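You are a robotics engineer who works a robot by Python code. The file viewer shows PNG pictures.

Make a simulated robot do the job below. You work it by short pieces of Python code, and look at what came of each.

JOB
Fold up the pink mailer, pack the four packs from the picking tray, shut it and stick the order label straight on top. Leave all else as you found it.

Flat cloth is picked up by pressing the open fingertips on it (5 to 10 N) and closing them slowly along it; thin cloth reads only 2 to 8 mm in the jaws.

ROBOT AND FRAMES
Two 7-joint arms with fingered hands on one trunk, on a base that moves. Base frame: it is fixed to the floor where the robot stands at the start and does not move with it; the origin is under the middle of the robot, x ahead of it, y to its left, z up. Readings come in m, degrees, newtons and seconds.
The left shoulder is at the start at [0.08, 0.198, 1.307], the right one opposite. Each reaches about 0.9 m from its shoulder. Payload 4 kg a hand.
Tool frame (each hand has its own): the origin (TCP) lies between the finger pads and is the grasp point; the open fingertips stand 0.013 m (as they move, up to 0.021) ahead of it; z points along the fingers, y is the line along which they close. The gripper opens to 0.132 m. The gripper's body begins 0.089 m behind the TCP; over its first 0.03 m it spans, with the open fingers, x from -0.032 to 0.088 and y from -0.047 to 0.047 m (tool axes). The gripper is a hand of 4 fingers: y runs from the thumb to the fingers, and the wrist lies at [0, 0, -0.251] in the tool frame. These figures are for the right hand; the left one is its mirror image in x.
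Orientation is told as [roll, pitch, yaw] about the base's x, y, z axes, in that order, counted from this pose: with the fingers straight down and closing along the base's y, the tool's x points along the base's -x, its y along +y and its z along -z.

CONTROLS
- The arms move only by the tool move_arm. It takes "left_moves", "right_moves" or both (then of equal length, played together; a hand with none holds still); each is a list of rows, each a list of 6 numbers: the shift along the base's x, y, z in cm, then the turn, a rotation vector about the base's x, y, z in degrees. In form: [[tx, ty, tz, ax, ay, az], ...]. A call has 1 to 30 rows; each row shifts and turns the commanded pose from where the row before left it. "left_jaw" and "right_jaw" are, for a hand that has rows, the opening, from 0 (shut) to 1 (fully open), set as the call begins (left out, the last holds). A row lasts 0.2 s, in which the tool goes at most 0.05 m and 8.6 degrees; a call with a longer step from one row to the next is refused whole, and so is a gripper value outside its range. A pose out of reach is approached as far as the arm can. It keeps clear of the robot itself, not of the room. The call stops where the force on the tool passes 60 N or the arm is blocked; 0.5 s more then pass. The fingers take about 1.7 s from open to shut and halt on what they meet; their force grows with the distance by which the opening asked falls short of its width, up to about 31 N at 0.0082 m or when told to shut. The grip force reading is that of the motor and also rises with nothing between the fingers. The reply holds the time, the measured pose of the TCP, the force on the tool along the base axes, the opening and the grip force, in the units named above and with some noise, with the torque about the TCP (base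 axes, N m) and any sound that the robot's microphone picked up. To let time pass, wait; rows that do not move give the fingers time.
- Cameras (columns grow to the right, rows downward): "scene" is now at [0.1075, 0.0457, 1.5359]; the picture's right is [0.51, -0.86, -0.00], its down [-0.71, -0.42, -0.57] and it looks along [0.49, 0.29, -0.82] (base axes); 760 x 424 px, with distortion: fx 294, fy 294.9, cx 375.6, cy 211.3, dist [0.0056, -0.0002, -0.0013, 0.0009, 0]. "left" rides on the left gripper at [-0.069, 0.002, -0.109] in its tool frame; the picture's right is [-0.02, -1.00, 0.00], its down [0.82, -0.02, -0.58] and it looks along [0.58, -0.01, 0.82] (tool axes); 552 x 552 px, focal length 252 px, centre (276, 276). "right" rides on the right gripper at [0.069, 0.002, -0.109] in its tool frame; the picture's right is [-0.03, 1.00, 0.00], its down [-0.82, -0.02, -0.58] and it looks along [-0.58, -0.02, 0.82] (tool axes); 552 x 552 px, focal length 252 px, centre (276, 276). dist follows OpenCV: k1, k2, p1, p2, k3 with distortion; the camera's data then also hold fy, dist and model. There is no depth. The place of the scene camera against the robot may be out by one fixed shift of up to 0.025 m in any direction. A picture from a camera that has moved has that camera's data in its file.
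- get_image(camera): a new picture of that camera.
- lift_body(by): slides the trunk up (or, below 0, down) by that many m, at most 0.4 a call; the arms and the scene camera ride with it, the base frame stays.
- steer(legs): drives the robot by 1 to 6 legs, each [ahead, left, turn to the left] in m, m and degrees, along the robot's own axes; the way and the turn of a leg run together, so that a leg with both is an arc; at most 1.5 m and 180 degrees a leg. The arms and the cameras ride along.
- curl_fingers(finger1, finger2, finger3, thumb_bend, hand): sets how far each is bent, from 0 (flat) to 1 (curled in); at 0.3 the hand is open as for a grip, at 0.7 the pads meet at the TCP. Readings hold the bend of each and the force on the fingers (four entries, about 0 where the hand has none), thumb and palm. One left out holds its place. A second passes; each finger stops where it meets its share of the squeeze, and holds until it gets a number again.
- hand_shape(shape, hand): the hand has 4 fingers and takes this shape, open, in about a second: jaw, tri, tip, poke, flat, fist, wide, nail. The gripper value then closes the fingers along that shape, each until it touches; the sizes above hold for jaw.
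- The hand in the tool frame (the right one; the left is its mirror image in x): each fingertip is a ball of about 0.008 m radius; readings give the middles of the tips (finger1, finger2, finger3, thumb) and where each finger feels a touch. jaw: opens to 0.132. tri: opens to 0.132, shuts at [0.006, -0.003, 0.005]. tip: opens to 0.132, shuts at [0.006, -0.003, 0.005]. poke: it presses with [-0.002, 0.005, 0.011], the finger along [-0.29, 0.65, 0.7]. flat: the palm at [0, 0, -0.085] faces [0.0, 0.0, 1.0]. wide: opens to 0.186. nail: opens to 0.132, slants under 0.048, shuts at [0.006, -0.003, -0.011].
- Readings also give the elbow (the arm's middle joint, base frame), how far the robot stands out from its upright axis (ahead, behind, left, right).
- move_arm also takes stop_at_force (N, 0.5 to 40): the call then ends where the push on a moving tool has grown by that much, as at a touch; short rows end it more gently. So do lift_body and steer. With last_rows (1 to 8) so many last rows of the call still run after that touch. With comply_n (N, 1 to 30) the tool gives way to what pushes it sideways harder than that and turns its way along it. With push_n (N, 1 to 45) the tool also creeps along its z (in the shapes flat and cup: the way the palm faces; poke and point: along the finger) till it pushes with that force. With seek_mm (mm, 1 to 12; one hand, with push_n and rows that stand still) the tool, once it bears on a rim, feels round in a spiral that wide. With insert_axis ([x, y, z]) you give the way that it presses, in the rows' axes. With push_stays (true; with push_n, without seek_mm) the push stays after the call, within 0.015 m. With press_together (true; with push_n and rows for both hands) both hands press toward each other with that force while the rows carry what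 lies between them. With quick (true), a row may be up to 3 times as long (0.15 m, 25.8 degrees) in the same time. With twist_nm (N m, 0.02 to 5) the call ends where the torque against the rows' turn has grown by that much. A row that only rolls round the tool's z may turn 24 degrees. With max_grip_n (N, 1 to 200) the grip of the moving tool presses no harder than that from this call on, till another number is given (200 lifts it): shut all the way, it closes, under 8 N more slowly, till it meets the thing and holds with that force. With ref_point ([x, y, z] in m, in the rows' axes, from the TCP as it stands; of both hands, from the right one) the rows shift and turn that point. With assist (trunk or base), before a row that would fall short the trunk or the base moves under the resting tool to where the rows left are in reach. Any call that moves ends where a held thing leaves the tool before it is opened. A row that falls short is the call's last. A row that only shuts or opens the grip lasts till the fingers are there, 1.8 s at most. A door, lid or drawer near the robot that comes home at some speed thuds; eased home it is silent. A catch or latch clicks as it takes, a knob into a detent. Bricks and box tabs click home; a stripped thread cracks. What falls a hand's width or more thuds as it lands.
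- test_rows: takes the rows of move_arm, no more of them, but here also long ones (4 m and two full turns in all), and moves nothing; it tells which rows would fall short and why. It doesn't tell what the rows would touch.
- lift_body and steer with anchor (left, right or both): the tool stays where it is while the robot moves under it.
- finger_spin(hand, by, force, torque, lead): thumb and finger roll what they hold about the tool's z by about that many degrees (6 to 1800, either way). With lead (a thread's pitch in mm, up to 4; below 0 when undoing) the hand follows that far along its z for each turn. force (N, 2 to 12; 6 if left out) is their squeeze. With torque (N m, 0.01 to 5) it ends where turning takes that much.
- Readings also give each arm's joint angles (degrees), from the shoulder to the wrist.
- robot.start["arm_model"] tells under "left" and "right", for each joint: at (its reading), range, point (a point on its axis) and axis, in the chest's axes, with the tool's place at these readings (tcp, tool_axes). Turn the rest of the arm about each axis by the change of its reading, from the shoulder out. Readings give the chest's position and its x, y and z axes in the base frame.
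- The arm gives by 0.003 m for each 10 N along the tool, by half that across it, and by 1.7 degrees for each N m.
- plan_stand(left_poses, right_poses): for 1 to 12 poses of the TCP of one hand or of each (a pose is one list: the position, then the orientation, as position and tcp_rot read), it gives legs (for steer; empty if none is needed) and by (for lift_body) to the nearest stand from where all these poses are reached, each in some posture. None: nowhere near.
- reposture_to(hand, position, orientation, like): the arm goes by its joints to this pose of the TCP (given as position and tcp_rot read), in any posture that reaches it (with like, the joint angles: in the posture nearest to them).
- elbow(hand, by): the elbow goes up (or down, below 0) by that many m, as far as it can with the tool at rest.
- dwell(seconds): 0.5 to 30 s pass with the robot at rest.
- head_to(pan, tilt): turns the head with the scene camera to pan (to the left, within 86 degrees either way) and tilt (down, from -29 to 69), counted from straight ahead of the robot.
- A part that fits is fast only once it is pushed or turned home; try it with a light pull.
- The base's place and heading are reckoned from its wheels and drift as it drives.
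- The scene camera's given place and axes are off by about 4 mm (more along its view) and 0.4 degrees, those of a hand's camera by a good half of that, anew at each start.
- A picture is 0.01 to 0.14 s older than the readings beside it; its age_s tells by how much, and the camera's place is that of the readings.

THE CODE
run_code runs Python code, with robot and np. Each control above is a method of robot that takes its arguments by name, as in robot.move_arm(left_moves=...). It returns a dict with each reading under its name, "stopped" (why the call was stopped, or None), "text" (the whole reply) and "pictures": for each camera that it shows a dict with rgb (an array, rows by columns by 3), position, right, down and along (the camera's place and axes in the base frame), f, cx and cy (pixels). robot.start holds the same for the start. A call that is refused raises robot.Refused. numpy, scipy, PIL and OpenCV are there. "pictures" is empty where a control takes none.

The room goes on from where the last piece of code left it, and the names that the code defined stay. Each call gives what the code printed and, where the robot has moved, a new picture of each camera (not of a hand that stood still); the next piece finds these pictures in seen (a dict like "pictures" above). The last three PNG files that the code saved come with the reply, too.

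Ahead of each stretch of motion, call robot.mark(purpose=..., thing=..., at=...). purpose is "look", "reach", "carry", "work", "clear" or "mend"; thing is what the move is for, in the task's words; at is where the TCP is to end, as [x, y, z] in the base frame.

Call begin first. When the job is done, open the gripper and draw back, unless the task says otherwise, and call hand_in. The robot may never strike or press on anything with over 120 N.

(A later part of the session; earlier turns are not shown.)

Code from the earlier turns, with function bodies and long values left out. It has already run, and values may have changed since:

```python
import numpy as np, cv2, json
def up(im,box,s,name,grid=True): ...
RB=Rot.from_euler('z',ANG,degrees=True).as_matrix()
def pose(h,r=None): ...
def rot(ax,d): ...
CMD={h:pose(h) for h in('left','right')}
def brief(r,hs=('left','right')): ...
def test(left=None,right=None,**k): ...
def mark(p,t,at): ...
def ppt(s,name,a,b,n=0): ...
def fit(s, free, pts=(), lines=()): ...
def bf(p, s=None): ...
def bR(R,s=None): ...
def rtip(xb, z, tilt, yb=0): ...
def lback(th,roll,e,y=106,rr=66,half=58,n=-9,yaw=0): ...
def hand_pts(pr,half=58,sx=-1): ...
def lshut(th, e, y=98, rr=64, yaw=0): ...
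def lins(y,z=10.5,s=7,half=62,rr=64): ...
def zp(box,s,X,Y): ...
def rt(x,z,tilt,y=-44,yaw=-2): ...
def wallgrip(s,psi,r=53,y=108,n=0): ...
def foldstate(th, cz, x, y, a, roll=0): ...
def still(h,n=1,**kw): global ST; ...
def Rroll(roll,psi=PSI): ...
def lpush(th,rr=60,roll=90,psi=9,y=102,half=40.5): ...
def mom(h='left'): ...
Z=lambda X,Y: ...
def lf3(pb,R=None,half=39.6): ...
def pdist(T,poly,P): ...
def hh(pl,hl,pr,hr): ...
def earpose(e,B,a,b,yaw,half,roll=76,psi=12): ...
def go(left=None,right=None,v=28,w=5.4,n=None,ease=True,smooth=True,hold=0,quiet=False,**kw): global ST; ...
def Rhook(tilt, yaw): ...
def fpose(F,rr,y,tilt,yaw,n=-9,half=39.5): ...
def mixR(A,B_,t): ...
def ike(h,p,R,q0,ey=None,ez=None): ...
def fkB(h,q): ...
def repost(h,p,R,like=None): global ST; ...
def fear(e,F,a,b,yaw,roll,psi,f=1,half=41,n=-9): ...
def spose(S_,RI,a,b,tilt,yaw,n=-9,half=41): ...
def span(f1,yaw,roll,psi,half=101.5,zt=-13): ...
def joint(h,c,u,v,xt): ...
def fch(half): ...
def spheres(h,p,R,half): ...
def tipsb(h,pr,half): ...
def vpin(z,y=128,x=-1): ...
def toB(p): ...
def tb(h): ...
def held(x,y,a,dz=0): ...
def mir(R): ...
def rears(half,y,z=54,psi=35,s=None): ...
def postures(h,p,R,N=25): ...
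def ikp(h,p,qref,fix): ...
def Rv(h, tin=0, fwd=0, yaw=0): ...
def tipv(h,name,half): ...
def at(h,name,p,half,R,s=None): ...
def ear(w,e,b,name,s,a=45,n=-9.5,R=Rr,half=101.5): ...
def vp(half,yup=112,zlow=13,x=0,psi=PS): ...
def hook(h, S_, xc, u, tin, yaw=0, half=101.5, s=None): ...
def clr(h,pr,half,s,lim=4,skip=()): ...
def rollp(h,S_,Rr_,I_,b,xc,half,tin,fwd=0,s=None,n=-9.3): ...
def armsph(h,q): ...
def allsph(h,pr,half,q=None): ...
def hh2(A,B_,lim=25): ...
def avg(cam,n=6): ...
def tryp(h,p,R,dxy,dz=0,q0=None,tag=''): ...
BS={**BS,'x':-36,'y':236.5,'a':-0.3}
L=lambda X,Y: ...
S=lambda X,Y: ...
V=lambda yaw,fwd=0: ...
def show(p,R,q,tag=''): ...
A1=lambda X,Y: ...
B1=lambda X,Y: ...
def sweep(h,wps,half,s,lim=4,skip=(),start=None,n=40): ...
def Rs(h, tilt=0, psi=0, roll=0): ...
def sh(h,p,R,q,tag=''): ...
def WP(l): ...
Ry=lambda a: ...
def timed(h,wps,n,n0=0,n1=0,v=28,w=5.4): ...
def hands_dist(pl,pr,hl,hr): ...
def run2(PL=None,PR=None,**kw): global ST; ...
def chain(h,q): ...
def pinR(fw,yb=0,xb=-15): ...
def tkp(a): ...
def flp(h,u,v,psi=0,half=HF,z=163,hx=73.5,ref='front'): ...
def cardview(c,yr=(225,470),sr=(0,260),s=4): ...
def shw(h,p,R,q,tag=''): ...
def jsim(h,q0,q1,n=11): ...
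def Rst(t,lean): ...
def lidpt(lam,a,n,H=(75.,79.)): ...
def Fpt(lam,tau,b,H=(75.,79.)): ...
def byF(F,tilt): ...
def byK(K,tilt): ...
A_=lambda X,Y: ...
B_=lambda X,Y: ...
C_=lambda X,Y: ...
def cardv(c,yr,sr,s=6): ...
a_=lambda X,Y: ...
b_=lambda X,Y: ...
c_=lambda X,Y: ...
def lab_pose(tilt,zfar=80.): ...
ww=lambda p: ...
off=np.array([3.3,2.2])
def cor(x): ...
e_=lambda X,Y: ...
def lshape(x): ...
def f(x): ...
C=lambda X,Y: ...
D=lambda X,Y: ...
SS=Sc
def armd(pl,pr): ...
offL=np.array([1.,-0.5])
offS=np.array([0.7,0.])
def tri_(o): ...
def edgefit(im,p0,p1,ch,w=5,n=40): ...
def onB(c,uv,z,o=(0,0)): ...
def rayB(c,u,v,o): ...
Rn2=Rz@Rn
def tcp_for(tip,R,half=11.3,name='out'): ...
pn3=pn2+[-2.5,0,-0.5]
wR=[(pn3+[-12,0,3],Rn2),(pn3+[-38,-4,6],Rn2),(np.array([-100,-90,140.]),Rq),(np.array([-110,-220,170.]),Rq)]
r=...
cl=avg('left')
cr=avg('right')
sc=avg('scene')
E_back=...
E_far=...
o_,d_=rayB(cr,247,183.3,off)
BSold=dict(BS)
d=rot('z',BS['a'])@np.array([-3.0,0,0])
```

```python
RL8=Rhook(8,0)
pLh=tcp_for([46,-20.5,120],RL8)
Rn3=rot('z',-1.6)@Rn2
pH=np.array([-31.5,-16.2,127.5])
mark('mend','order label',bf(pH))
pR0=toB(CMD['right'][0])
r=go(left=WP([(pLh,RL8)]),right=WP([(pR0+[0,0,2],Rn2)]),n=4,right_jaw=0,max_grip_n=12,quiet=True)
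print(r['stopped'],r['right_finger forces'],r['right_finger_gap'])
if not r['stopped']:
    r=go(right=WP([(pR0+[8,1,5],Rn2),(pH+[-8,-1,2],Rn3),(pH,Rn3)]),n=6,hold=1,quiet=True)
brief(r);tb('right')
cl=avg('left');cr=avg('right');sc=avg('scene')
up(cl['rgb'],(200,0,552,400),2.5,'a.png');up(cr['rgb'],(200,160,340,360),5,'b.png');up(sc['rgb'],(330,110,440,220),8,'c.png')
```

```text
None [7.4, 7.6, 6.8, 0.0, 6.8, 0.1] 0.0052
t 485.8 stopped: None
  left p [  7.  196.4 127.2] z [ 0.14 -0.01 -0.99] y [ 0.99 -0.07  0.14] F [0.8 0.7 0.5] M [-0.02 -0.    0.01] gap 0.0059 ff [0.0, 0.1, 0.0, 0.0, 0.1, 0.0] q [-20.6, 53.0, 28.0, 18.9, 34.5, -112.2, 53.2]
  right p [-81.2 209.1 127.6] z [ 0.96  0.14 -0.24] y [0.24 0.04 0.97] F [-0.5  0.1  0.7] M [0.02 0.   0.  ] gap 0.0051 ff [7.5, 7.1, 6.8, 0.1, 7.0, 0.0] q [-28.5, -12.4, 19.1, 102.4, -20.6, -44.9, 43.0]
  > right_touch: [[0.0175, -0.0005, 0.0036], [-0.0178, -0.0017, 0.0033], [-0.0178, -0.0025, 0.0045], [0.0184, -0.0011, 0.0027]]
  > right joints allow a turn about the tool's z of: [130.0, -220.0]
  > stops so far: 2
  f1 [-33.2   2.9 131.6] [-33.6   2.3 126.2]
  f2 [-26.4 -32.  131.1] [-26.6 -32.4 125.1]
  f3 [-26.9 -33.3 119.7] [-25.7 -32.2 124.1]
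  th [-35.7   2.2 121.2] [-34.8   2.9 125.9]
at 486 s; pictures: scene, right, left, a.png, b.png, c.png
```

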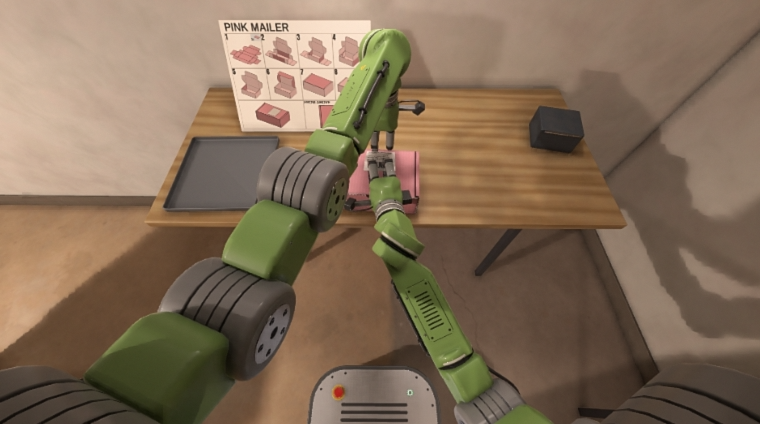

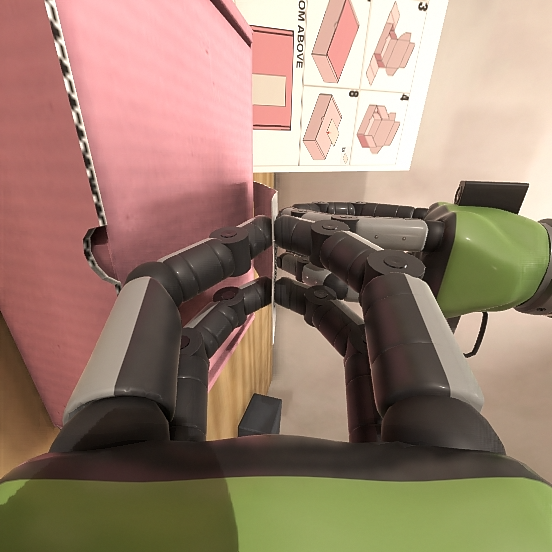

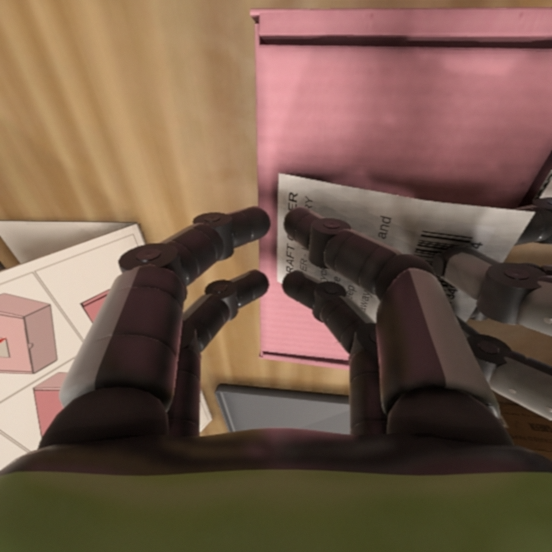

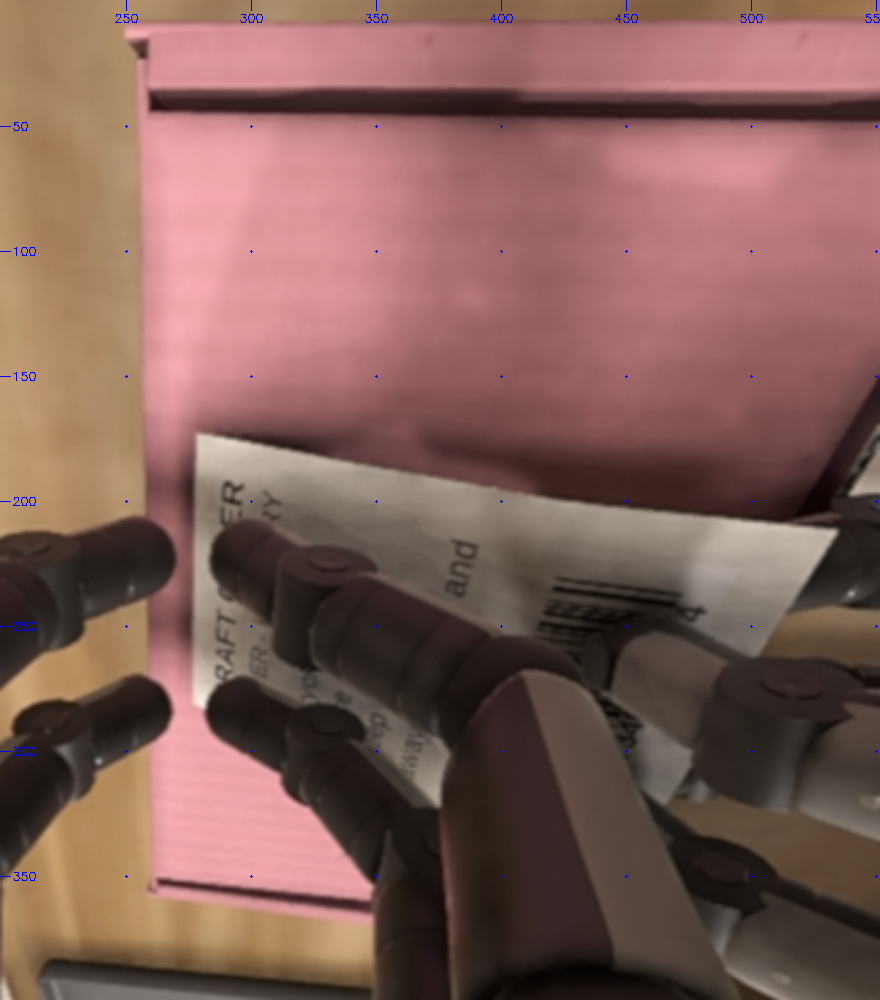

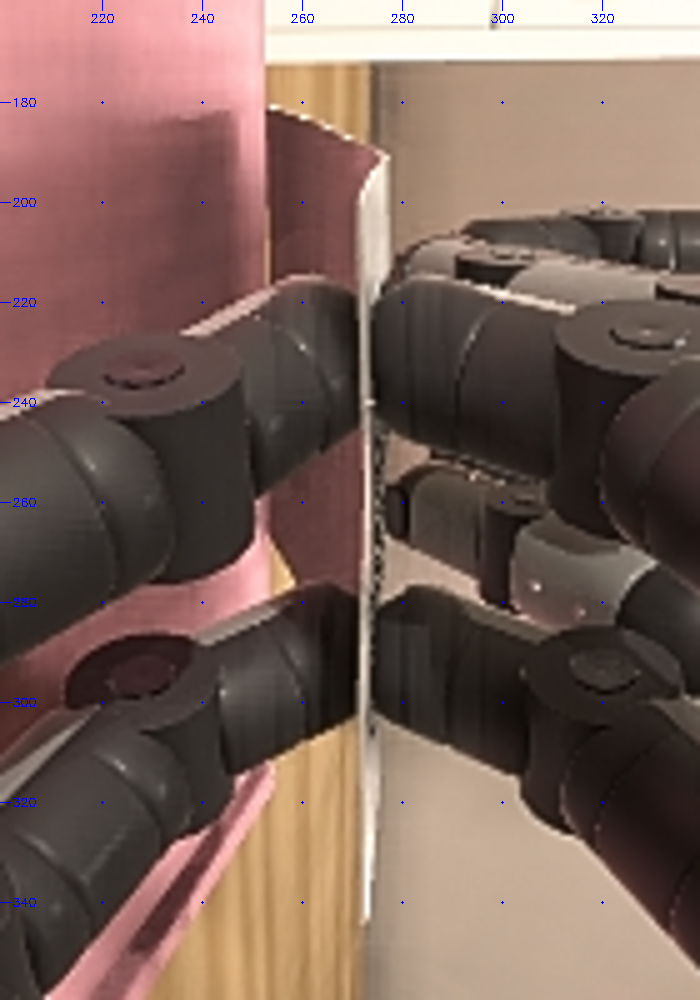

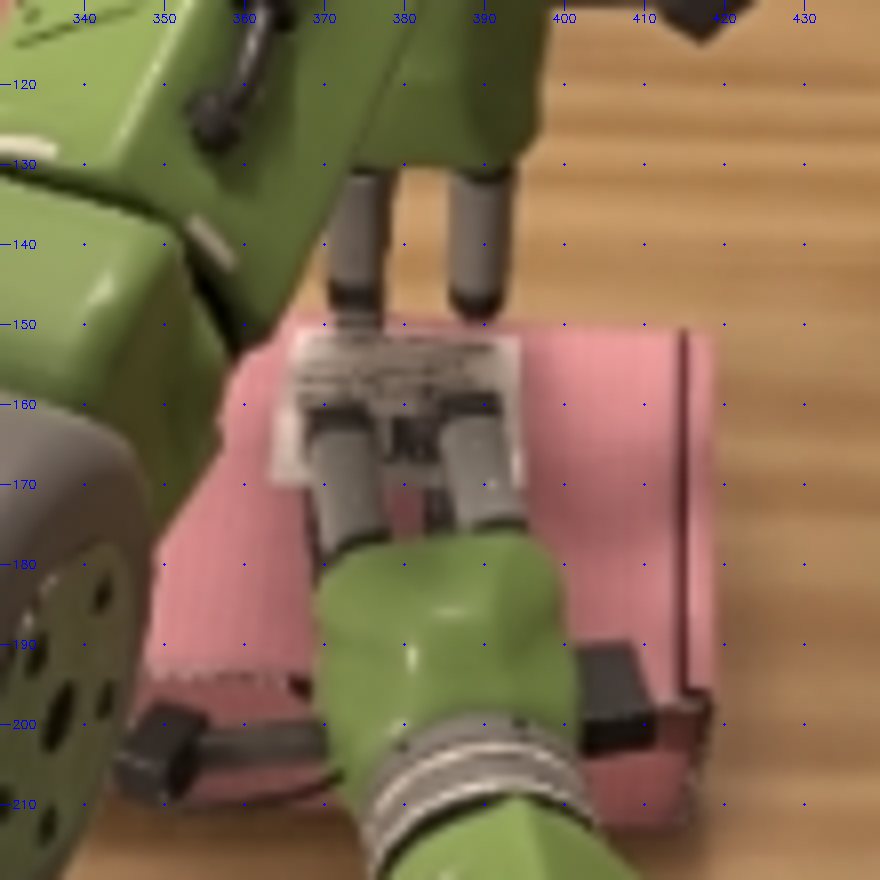

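```python
E_far=edgefit(cl['rgb'],(278,176),(276.8,278),(0,1,0),3,20)
E_back=np.vstack([edgefit(cl['rgb'],(255.5,50),(257.5,180),(0,0,1),4,20),edgefit(cl['rgb'],(259.5,310),(260,348),(0,0,1),4,8)])
for nm,E,z in(('far',E_far,85),('back',E_back,80)):
    P=onB(cl,E,z,offL);k=np.polyfit(P[:,1],P[:,0],1);print(nm,'x at y=-19',np.polyval(k,-19).round(1),'yaw',(-np.degrees(np.arctan(k[0]))).round(2),'res',np.std(P[:,0]-np.polyval(k,P[:,1])).round(2),P[[0,-1]].round(1))
print('corners',onB(cl,[(278,172.8),(276.7,281)],85,offL).round(1),'near-right',[onB(cl,[(534,211)],z,offL).round(1) for z in (126,129)])
print('lid right edge',onB(cl,[(259,43.5),(400,45.5),(550,47)],80,offL).round(1),'left',onB(cl,[(263,351),(345,360.5)],80,offL).round(1))
o_,d_=rayB(cr,253.5,180.7,off);print((o_+d_*(62-o_[0])/d_[0]).round(1))
o_,d_=rayB(cr,252.5,178,off);print('back',(o_+d_*(75-o_[0])/d_[0]).round(1))
RL7=Rhook(7,0)
pLp=tcp_for([40,-20.5,83.5],RL7)
for hr in (6,13): print(hands_dist(WP([(pLp,RL7)])[0],WP([(pH+[0,0,-5],Rn3)])[0],11.3,hr))
print(sweep('right',WP([(pH+[0,0,-5],Rn3)]),8,SS,8))
```

```text
far x at y=-19 62.0 yaw 0.82 res 0.12 [[ 62.3 -56.4  85. ]
 [ 61.3  14.7  85. ]]
back x at y=-19 75.3 yaw -0.1 res 0.18 [[  75.3 -110.5   80. ]
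 [  75.6  101.8   80. ]]
corners [[ 62.4 -58.1  85. ]
 [ 61.3  17.4  85. ]] near-right [array([[-43. , -59.4, 126. ]]), array([[-40.6, -60.3, 129. ]])]
lid right edge [[  73.4 -112.7   80. ]
 [  11.1 -112.5   80. ]
 [ -48.2 -112.4   80. ]] left [[ 73.1 105.7  80. ]
 [ -3.7 103.6  80. ]]
[62.  20.2 81.4]
back [75.  21.8 75.9]
(9, 'thm', 'f2T')
(8, 'thm', 'f2T')
{'f3m|Lid-': 6, 'f3m|Tk-': 6, 'f3m|F+': 6, 'thm|F-': 8, 'thm|Lid-': 8, 'thm|Tk-': 8}
at 486 s; pictures: none, as the robot has not moved
```

```python
Rn4=rot('z',-0.9)@Rn3
pD=np.array([-31.2,-14.7,122.3])
mark('work','order label',bf(pLp))
r=go(left=WP([(pLp,RL7)]),right=WP([(pD,Rn4)]),n=8,hold=2,quiet=True)
brief(r);tb('left')
cl=avg('left');cr=avg('right');sc=avg('scene')
up(cl['rgb'],(200,0,552,400),2.5,'a.png');up(cr['rgb'],(200,160,340,360),5,'b.png');up(sc['rgb'],(330,110,440,220),8,'c.png')
```

```text
t 488.2 stopped: None
  left p [  2.3 196.3  93.9] z [ 0.12 -0.02 -0.99] y [ 0.99 -0.07  0.12] F [-0.6  1.1  9.7] M [-0.07  0.09 -0.02] gap 0.0059 ff [0.0, 0.0, 1.8, 0.0, 7.7, 0.0] q [-20.6, 52.8, 24.7, 18.8, 33.0, -108.4, 51.4]
  right p [-78.5 210.4 123.6] z [ 0.96  0.12 -0.24] y [0.24 0.03 0.97] F [ 2.1 -1.4 -3.3] M [0.02 0.09 0.01] gap 0.0046 ff [7.4, 6.6, 8.5, 0.0, 7.2, 0.0] q [-29.3, -11.5, 18.1, 101.3, -24.2, -44.6, 46.6]
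  > left_mean force: [-1.31, -0.4, 9.45]
  > left_touch: [-, -, [0.0196, -0.0081, 0.014], [-0.0163, -0.0111, 0.0139]]
  > right_mean force: [1.92, 0.03, -2.54]
  > right_touch: [[0.0184, -0.0007, 0.0016], [-0.0177, -0.0024, 0.0015], [-0.0183, -0.003, 0.0056], [0.018, -0.0016, 0.0041]]
  > left joints allow a turn about the tool's z of: [220.0, -120.0]
  > right joints allow a turn about the tool's z of: [120.0, -220.0]
  > stops so far: 2
  f1 [ 62.7 -40.9  89.9] None
  f2 [62.5 -4.5 89.6] None
  f3 [41.8 -4.4 88.1] [44.7 -3.  78.9]
  th [ 41.4 -42.3  87.6] [ 41.8 -39.   78.8]
at 488 s; pictures: scene, right, left, a.png, b.png, c.png
```

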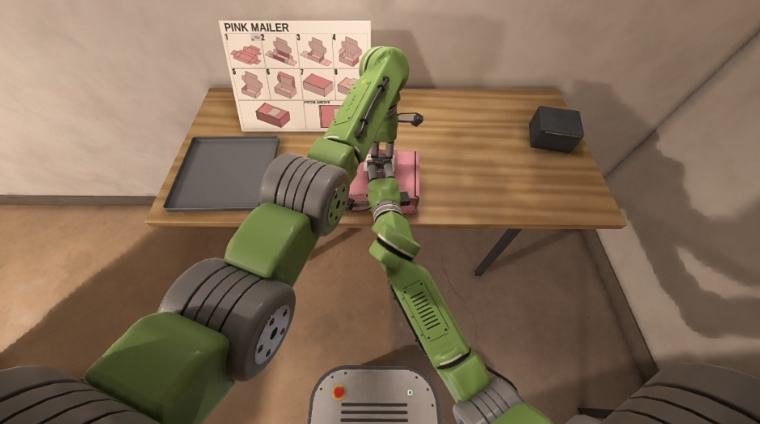

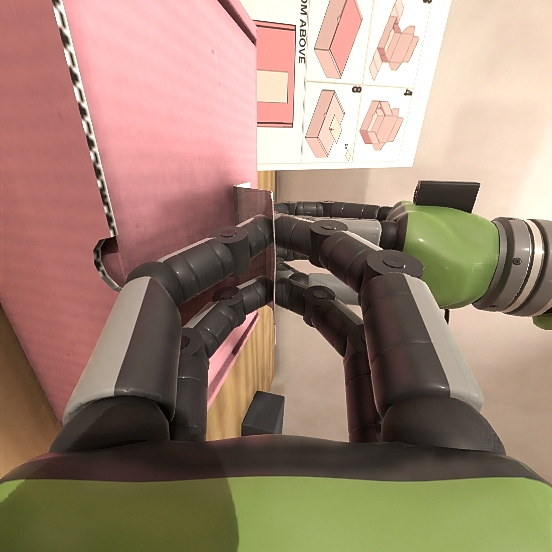

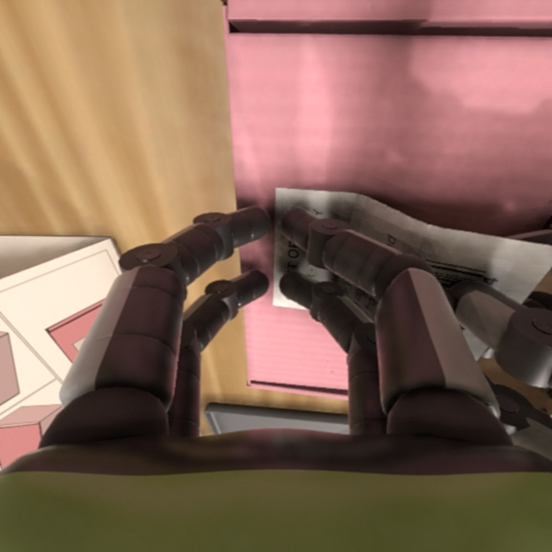

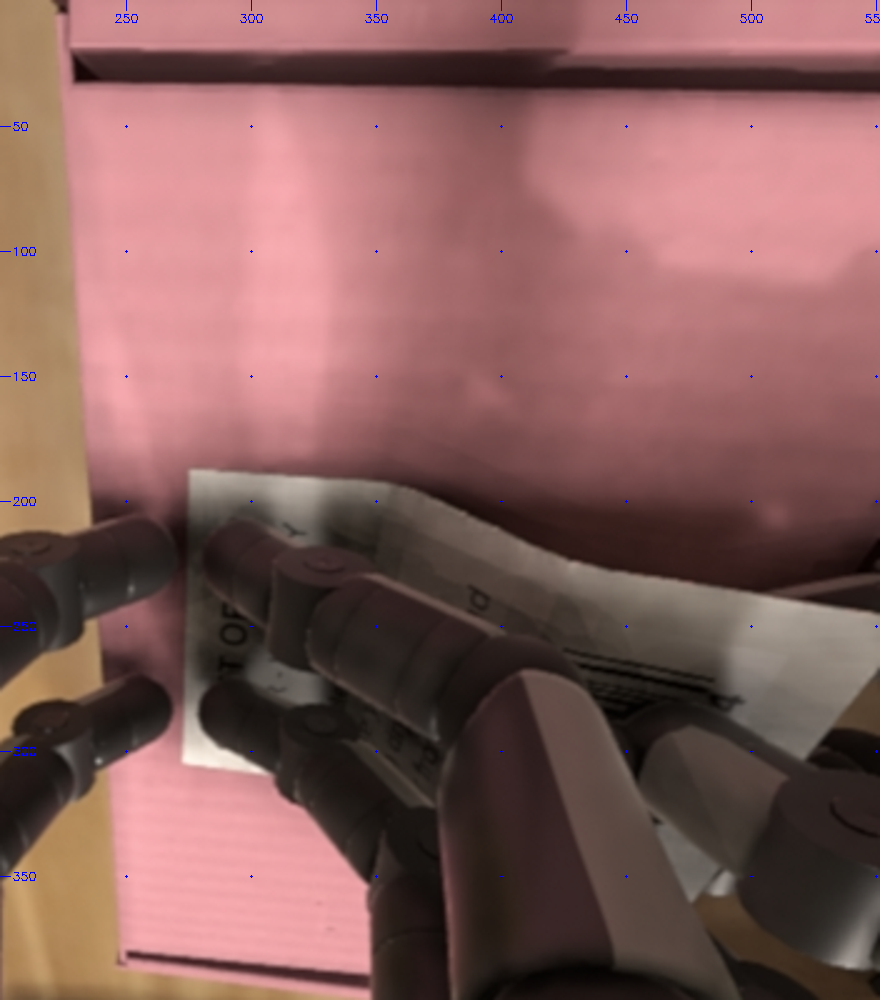

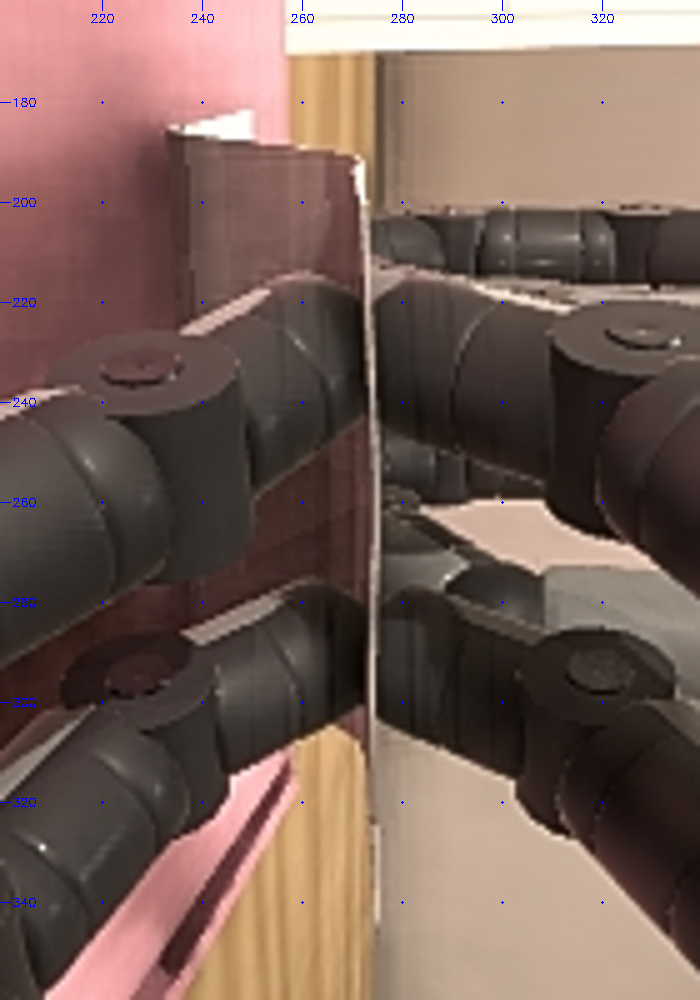

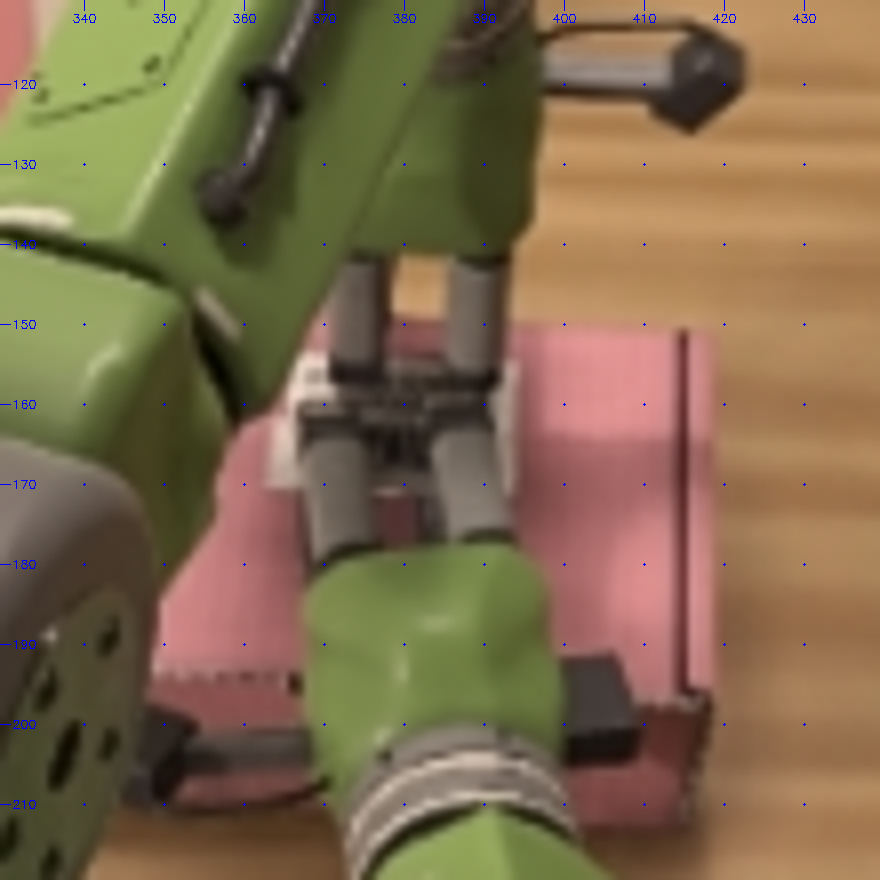

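```python
E_far=np.vstack([edgefit(cl['rgb'],(275.3,190),(274.8,205),(0,1,0),3,6),edgefit(cl['rgb'],(274,235),(273.4,268),(0,1,0),3,8),edgefit(cl['rgb'],(272.8,294),(272.6,302),(0,1,0),3,4)])
E_back=np.vstack([edgefit(cl['rgb'],(224.5,40),(234.8,180),(0,0,1),4,20),edgefit(cl['rgb'],(242.8,310),(246.5,370),(0,0,1),4,8)])
for nm,E,z in(('far',E_far,80),('back',E_back,80)):
    P=onB(cl,E,z,offL);k=np.polyfit(P[:,1],P[:,0],1);print(nm,'x at y=-19',np.polyval(k,-19).round(1),'yaw',(-np.degrees(np.arctan(k[0]))).round(2),'res',np.std(P[:,0]-np.polyval(k,P[:,1])).round(2),P[[0,-1]].round(1))
print('corners',onB(cl,[(275.3,187.3),(272.5,304.5)],80,offL).round(1),'lid right edge',onB(cl,[(229,32.5),(400,34.5),(550,36.5)],80,offL).round(1))
E=edgefit(cl['rgb'],(279,187.5),(355,193),(0,1,0),3,8);print(onB(cl,E,80,offL).round(1))
up(cl['rgb'],(240,170,440,330),5,'a.png')
```

```text
far x at y=-19 54.4 yaw -0.06 res 0.07 [[ 54.5 -54.4  80. ]
 [ 54.6  17.6  80. ]]
back x at y=-19 74.7 yaw -0.03 res 0.11 [[  74.8 -108.3   80. ]
 [  74.8   95.1   80. ]]
corners [[ 54.4 -55.7  80. ]
 [ 54.5  19.8  80. ]] lid right edge [[  72.8 -110.3   80. ]
 [  12.1 -110.2   80. ]
 [ -35.9 -110.1   80. ]]
[[ 52.6 -55.8  80. ]
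 [ 47.3 -55.6  80. ]
 [ 42.1 -55.6  80. ]
 [ 36.9 -55.7  80. ]
 [ 31.7 -55.7  80. ]
 [ 26.6 -55.6  80. ]
 [ 21.5 -55.8  80. ]
 [ 16.4 -55.5  80. ]]
at 488 s; pictures: a.png
```

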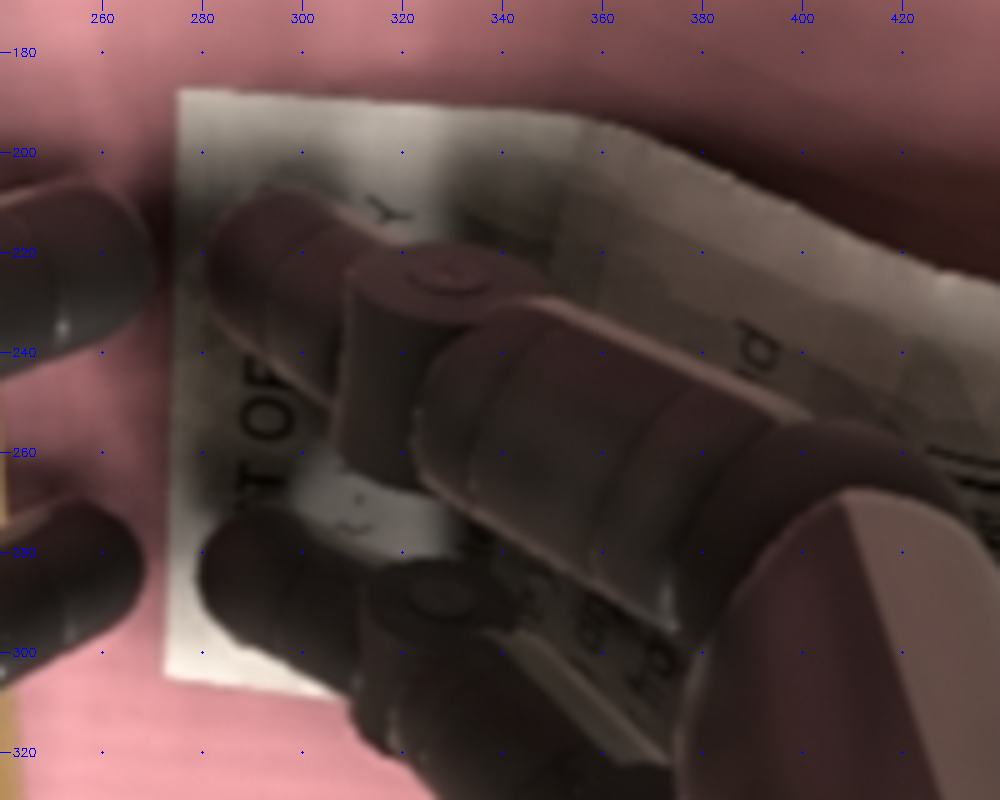

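```python
Rt=lambda tl: rot('z',11.3)@Rhook(tl,0)
for tl in (76,70,66,62):
    for z in (122,118,114,110):
        print(tl,z,[min(clr('right',WP([(np.array([x,-14.7,z]),Rt(tl))])[0],13,SS,20).values(),default=20) for x in (-35,-45,-60,-75)],end=' | ')
    print(armd(CMD['left'],WP([(np.array([-45,-14.7,114]),Rt(tl))])[0])[:3])
print(np.round(Rt(76)-Rn4,4).max())
```

```text
76 122 [5, 6, 8, 12] | 76 118 [1, 2, 4, 9] | 76 114 [-3, -2, 0, 5] | 76 110 [-7, -6, -4, 2] | (188, [-222.0, 273.0, 321.0], [-254.0, 190.0, 155.0])
70 122 [9, 10, 11, 15] | 70 118 [5, 6, 7, 11] | 70 114 [1, 2, 3, 8] | 70 110 [-3, -2, -1, 4] | (172, [-222.0, 273.0, 321.0], [-260.0, 189.0, 175.0])
66 122 [12, 12, 13, 17] | 66 118 [8, 8, 9, 13] | 66 114 [4, 4, 5, 9] | 66 110 [0, 0, 1, 6] | (160, [-222.0, 273.0, 321.0], [-267.0, 189.0, 192.0])
62 122 [13, 13, 15, 18] | 62 118 [9, 9, 11, 14] | 62 114 [5, 5, 7, 11] | 62 110 [1, 1, 3, 7] | (148, [-222.0, 273.0, 321.0], [-271.0, 188.0, 210.0])
-0.0
at 488 s; pictures: none, as the robot has not moved
```

```python
wR=[(np.array([-37,-14.7,119.]),Rt(70)),(np.array([-50,-14.7,117.8]),Rt(68)),(np.array([-68,-15,118.5]),Rt(68))]
print(sweep('right',WP(wR),13,SS,8))
mark('clear','order label',bf(wR[-1][0]))
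r=go(right=WP([(pD+[-0.5,0,-0.3],Rt(75))]),n=2,right_jaw=12/186,quiet=True)
print(r['right_finger_gap'],r['right_finger forces'],r['stopped'],RB.T@np.array(r['right_wrist_force']))
if r['right_finger forces'][0]<1 and not r['stopped']:
    r=go(right=WP(wR),n=12,stop_at_force=8,quiet=True)
brief(r);tb('right');tb('left')
cl=avg('left');cr=avg('right');sc=avg('scene')
up(cl['rgb'],(200,0,552,400),2.5,'a.png');up(sc['rgb'],(330,110,440,220),8,'c.png')
```

```text
{'f3m|F-': 4, 'f3m|F+': 6, 'thm|F-': 6, 'thm|F+': 7, 'f3m|Lid-': 4, 'thm|Lid-': 5, 'f3m|Tk-': 4, 'f3m|Tk+': 5, 'thm|Tk-': 5, 'thm|Tk+': 6, 'f3d|Lid-': 7, 'thd|Lid-': 7, 'thd|Tk+': 7, 'f3d|Tk+': 7, 'thd|Tk-': 7, 'f3d|Tk-': 7, 'f3d|F+': 8}
0.0112 [0.0, 0.0, 0.9, 0.0, 1.0, 0.0] None [0.7997 0.7813 0.    ]
t 491.9 stopped: stopped in row 10 (right hand): the force on the tool changed by as much as was asked; the commanded pose now lies on the row's line, as far along as the tool got
  left p [  2.7 196.2  95.1] z [ 0.12 -0.01 -0.99] y [ 0.99 -0.07  0.12] F [ 0.3 -0.2 -0.7] M [ 0.01 -0.01  0.  ] gap 0.0059 ff [0.1, 0.0, 0.0, 0.0, 0.0, 0.1] q [-20.7, 53.0, 24.8, 18.5, 33.1, -108.7, 51.7]
  right p [-97.  212.7 117.7] z [ 0.92  0.12 -0.37] y [0.37 0.04 0.93] F [ 0.6 -0.7 -0.1] M [-0.   -0.01  0.02] gap 0.0114 ff [0.0, 0.3, 0.7, 0.0, 0.0, 0.0] q [-30.6, -14.0, 22.6, 103.9, -13.4, -57.8, 44.1]
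  > right_touch: [-, -, [-0.0217, -0.0039, 0.004], -]
  > right joints allow a turn about the tool's z of: [120.0, -210.0]
  > stops so far: 2
  > stopped in row 10 (right hand): the force on the tool changed by as much as was asked; the commanded pose now lies on the row's line, as far along as the tool got
  f1 [-46.5   6.  123.9] None
  f2 [-39.7 -29.7 123.3] None
  f3 [-46.5 -30.9 108.4] [-42.7 -33.9 112.5]
  th [-53.4   4.1 105.9] None
  f1 [ 63.1 -40.9  91. ] None
  f2 [62.9 -4.5 90.8] None
  f3 [39.8 -4.8 87.6] None
  th [ 40.1 -41.5  89.1] None
at 492 s; pictures: scene, right, a.png, c.png
```

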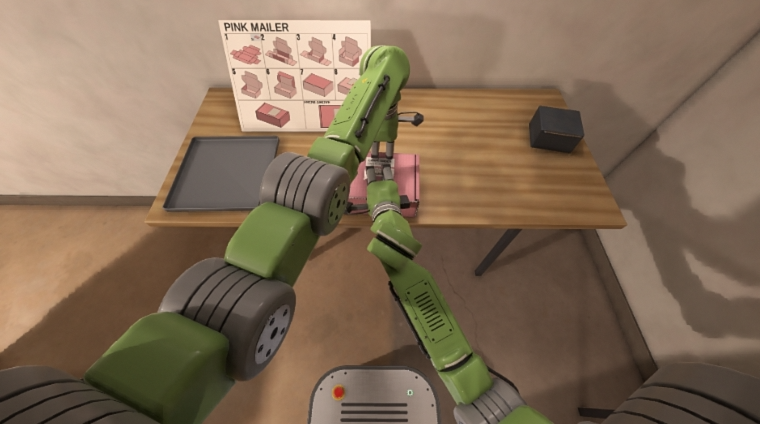

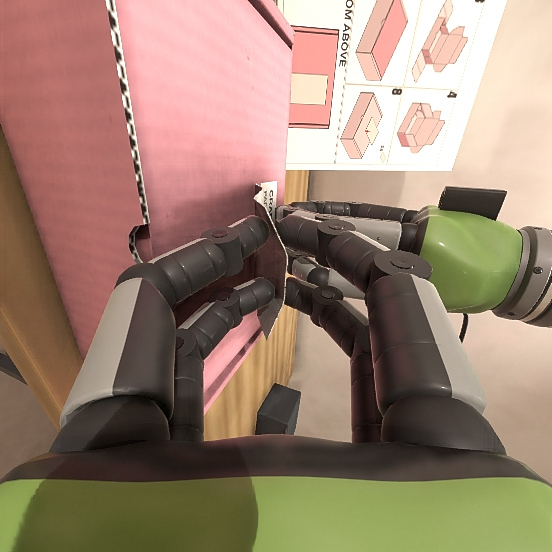

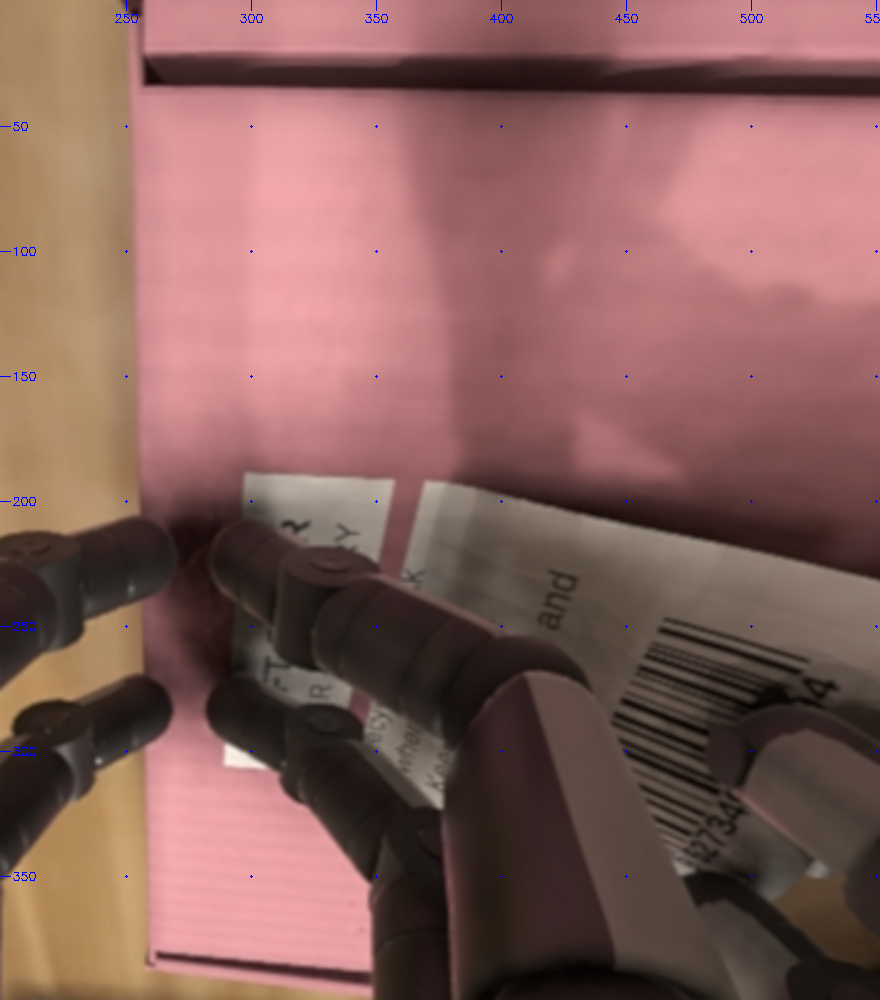

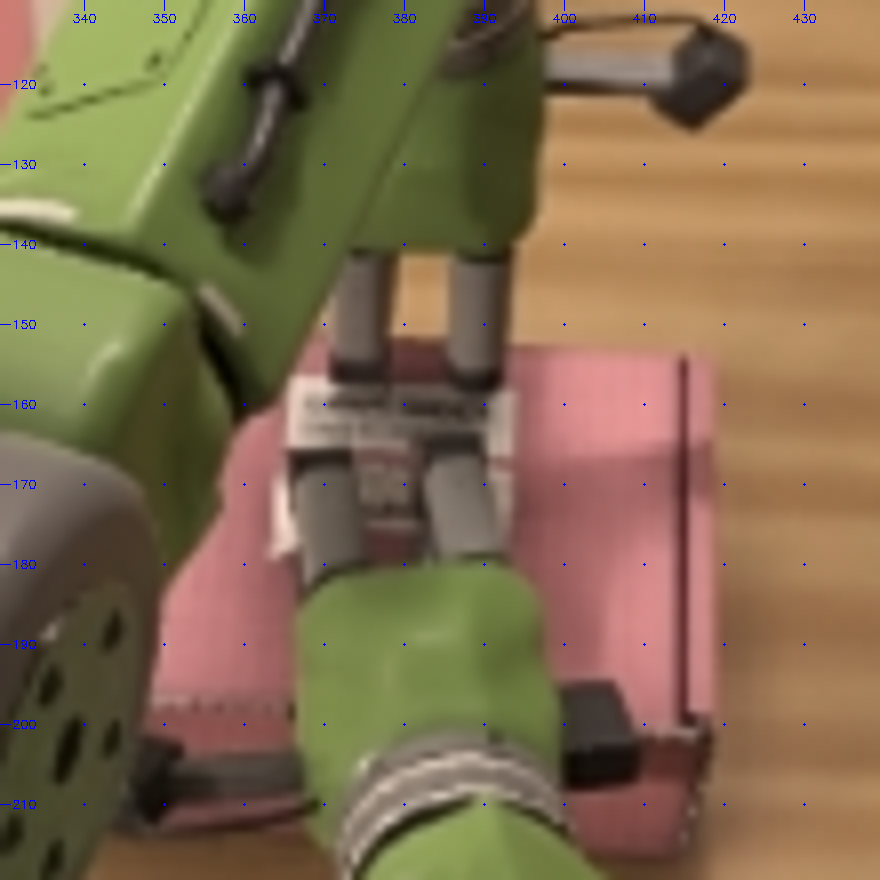

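```python
up(cl['rgb'],(280,170,440,330),6,'a.png');up(cr['rgb'],(220,160,320,350),5.5,'b.png');up(sc['rgb'],(335,140,430,235),10,'c.png')
E_back=np.vstack([edgefit(cl['rgb'],(252,40),(255,180),(0,0,1),4,20),edgefit(cl['rgb'],(257.5,310),(258.5,370),(0,0,1),4,8)])
P=onB(cl,E_back,80,offL);k=np.polyfit(P[:,1],P[:,0],1);print('back x',np.polyval(k,-19).round(1),'yaw',(-np.degrees(np.arctan(k[0]))).round(2))
print(onB(cl,[(297,188.5),(289,305.5),(357,191.3),(338,282),(369.5,191.7),(347,288)],80,offL).round(1))
print(r['text'][-900:])
```

```text
back x 64.0 yaw 0.08
[[ 43.7 -57.1  80. ]
 [ 43.3  18.3  80. ]
 [ 15.3 -57.6  80. ]
 [ 15.3  -4.2  80. ]
 [  9.5 -57.8  80. ]
 [  9.4  -0.4  80. ]]
t_bend: [0.7, 0.71, 0.7, 0.67]
right_finger forces: [0.0, 0.3, 0.7, 0.0, 0.0, 0.0]
right_fingertips: [[0.0182, 0.008, 0.0036], [-0.0181, 0.0075, 0.0035], [-0.018, -0.0089, 0.0026], [0.0177, -0.0113, 0.0036]]
right_touch: [-, -, [-0.0217, -0.0039, 0.004], -]
right_joint angles: [-30.6, -14.0, 22.6, 103.9, -13.4, -57.8, 44.1]
right_elbow: [-0.0989, 0.2226, 0.9259]
right joints allow a turn about the tool's z of: [120.0, -210.0]
trunk travel left (down, up): [-0.661, 0.179]
robot x, y, heading: [-0.2488, 0.3643, 19.0]
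stands out: [0.737, 0.275, 0.285, 0.293]
chest position: [-0.2491, 0.3689, 1.2504]
chest axes: [[0.9455, 0.3255, -0.0028], [-0.3255, 0.9455, 0.0005], [0.0028, 0.0005, 1.0]]
head pan, tilt: [0.1, 58.1]
stops so far: 2
stopped in row 10 (right hand): the force on the tool changed by as much as was asked; the commanded pose now lies on the row's line, as far along as the tool got
at 492 s; pictures: a.png, b.png, c.png
```

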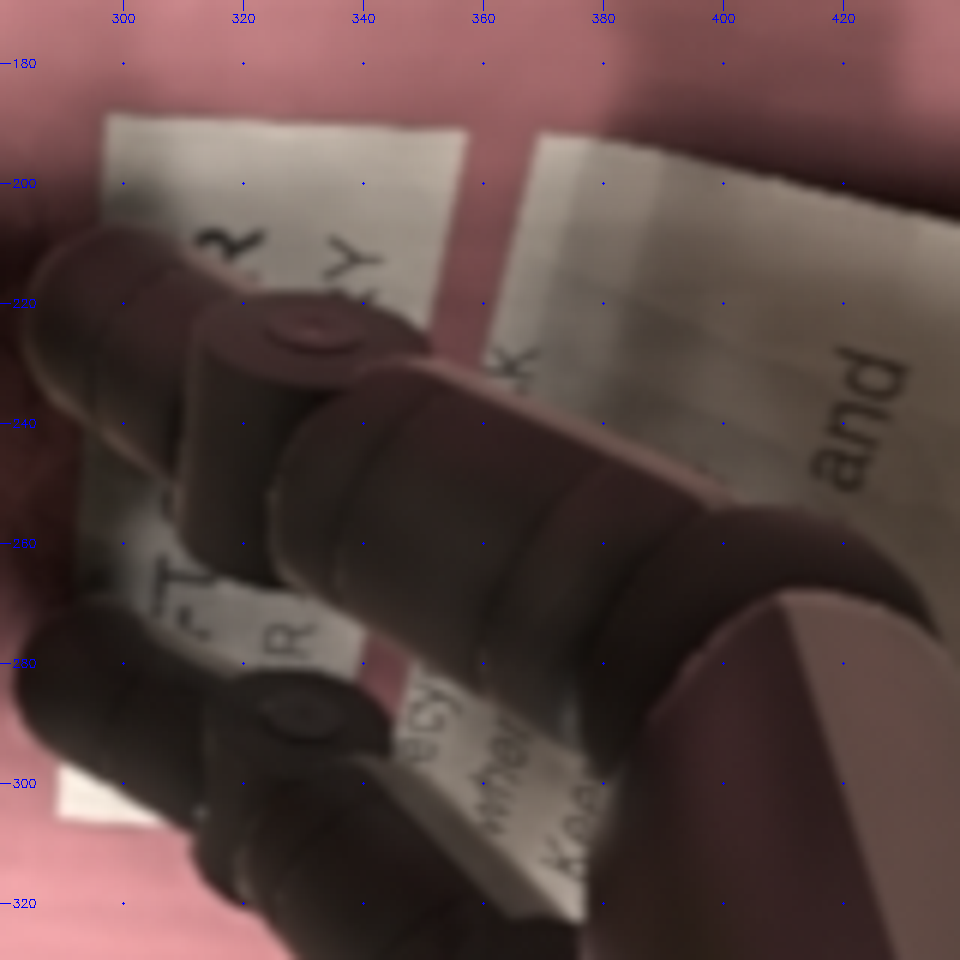

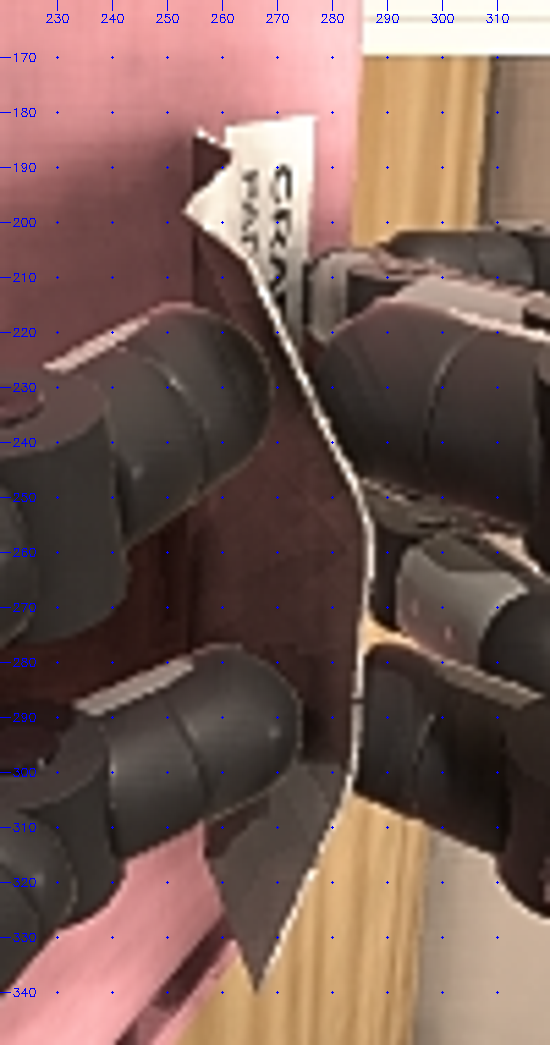

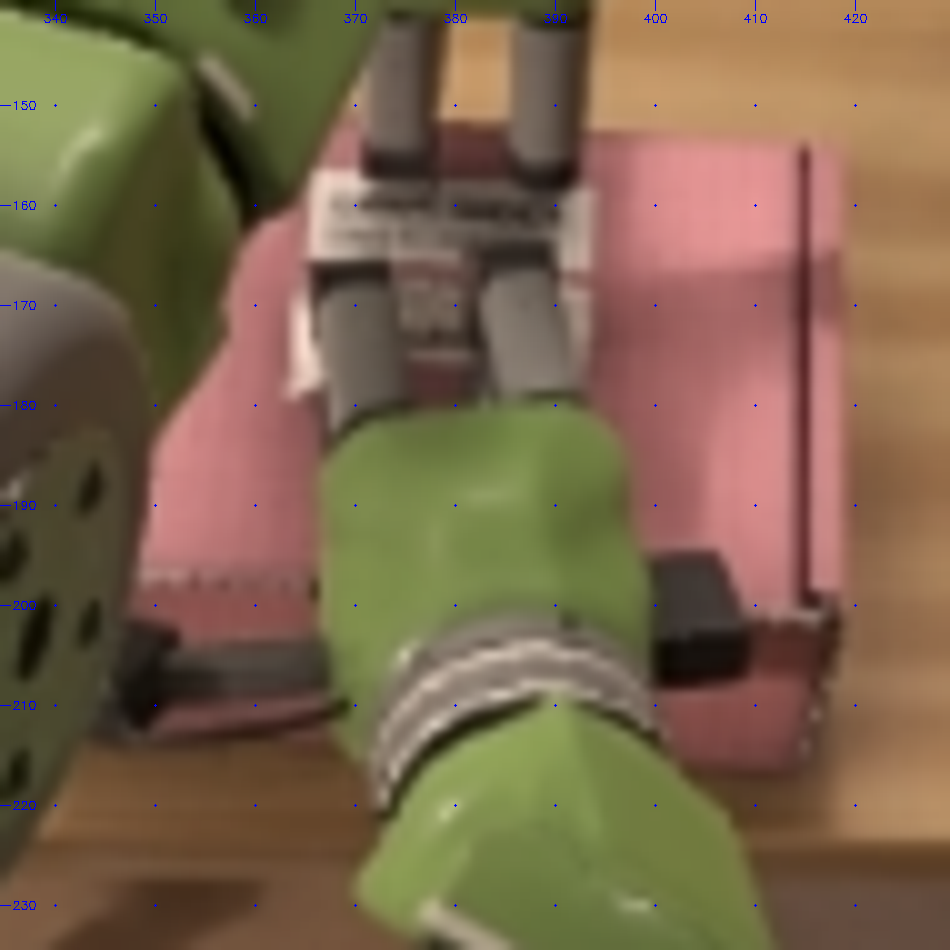

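```python
def triB(obs):
    A=np.zeros((3,3));b=np.zeros(3);L=[]
    for c,u,v,o in obs:
        o_,d_=rayB(c,u,v,o);d_=d_/np.linalg.norm(d_);M=np.eye(3)-np.outer(d_,d_);A+=M;b+=M@o_;L.append((o_,M))
    p=np.linalg.solve(A,b);return p.round(1),[round(float(np.linalg.norm(M@(p-o_))),1) for o_,M in L]
print('near-left',triB([(cr,253,198,off),(sc,363.5,179,offS)]))
for v in (250,260,270): print('near-mid',v,triB([(cr,286,v,off),(sc,378,175.3,offS)]),triB([(cr,286,v,off),(cl,527,347,offL)]))
print(toB(pose('right')[0]),toB(CMD['right'][0]),toB(pose('left')[0]),toB(CMD['left'][0]))
print(onB(sc,[(345,213.5),(410,216.5),(345,223.5),(410,224)],0,offS).round(1))
up(cl['rgb'],(420,200,552,400),5,'a.png');up(cr['rgb'],(230,260,310,350),11,'b.png')
g=cr['rgb'].astype(float);up(np.clip((g/255)**0.5*300,0,255).astype(np.uint8),(220,170,320,350),6,'c.png')
```

```text
near-left (array([-52. ,  18.5, 104.9]), [1.5, 1.5])
near-mid 250 (array([-44.2, -12.1, 117.2]), [4.1, 4.1]) (array([-58.6,  -6.4, 122.7]), [3.3, 3.3])
near-mid 260 (array([-47.7, -14.1, 119.8]), [1.9, 1.9]) (array([-57.4,  -9.8, 123.6]), [1.3, 1.3])
near-mid 270 (array([-51.5, -15.9, 122.6]), [0.1, 0.1]) (array([-56.5, -13.1, 124.5]), [0.7, 0.7])
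[-49.152  -13.1044 117.7   ] [-49.152  -13.1044 117.7   ] [ 51.4637 -22.5411  95.1   ] [ 50.6064 -20.5     89.8399]
[[ -90.    70.4   -0. ]
 [ -87.2 -104.9    0. ]
 [-120.7   66.5    0. ]
 [-110.3 -105.1    0. ]]
at 492 s; pictures: a.png, b.png, c.png
```

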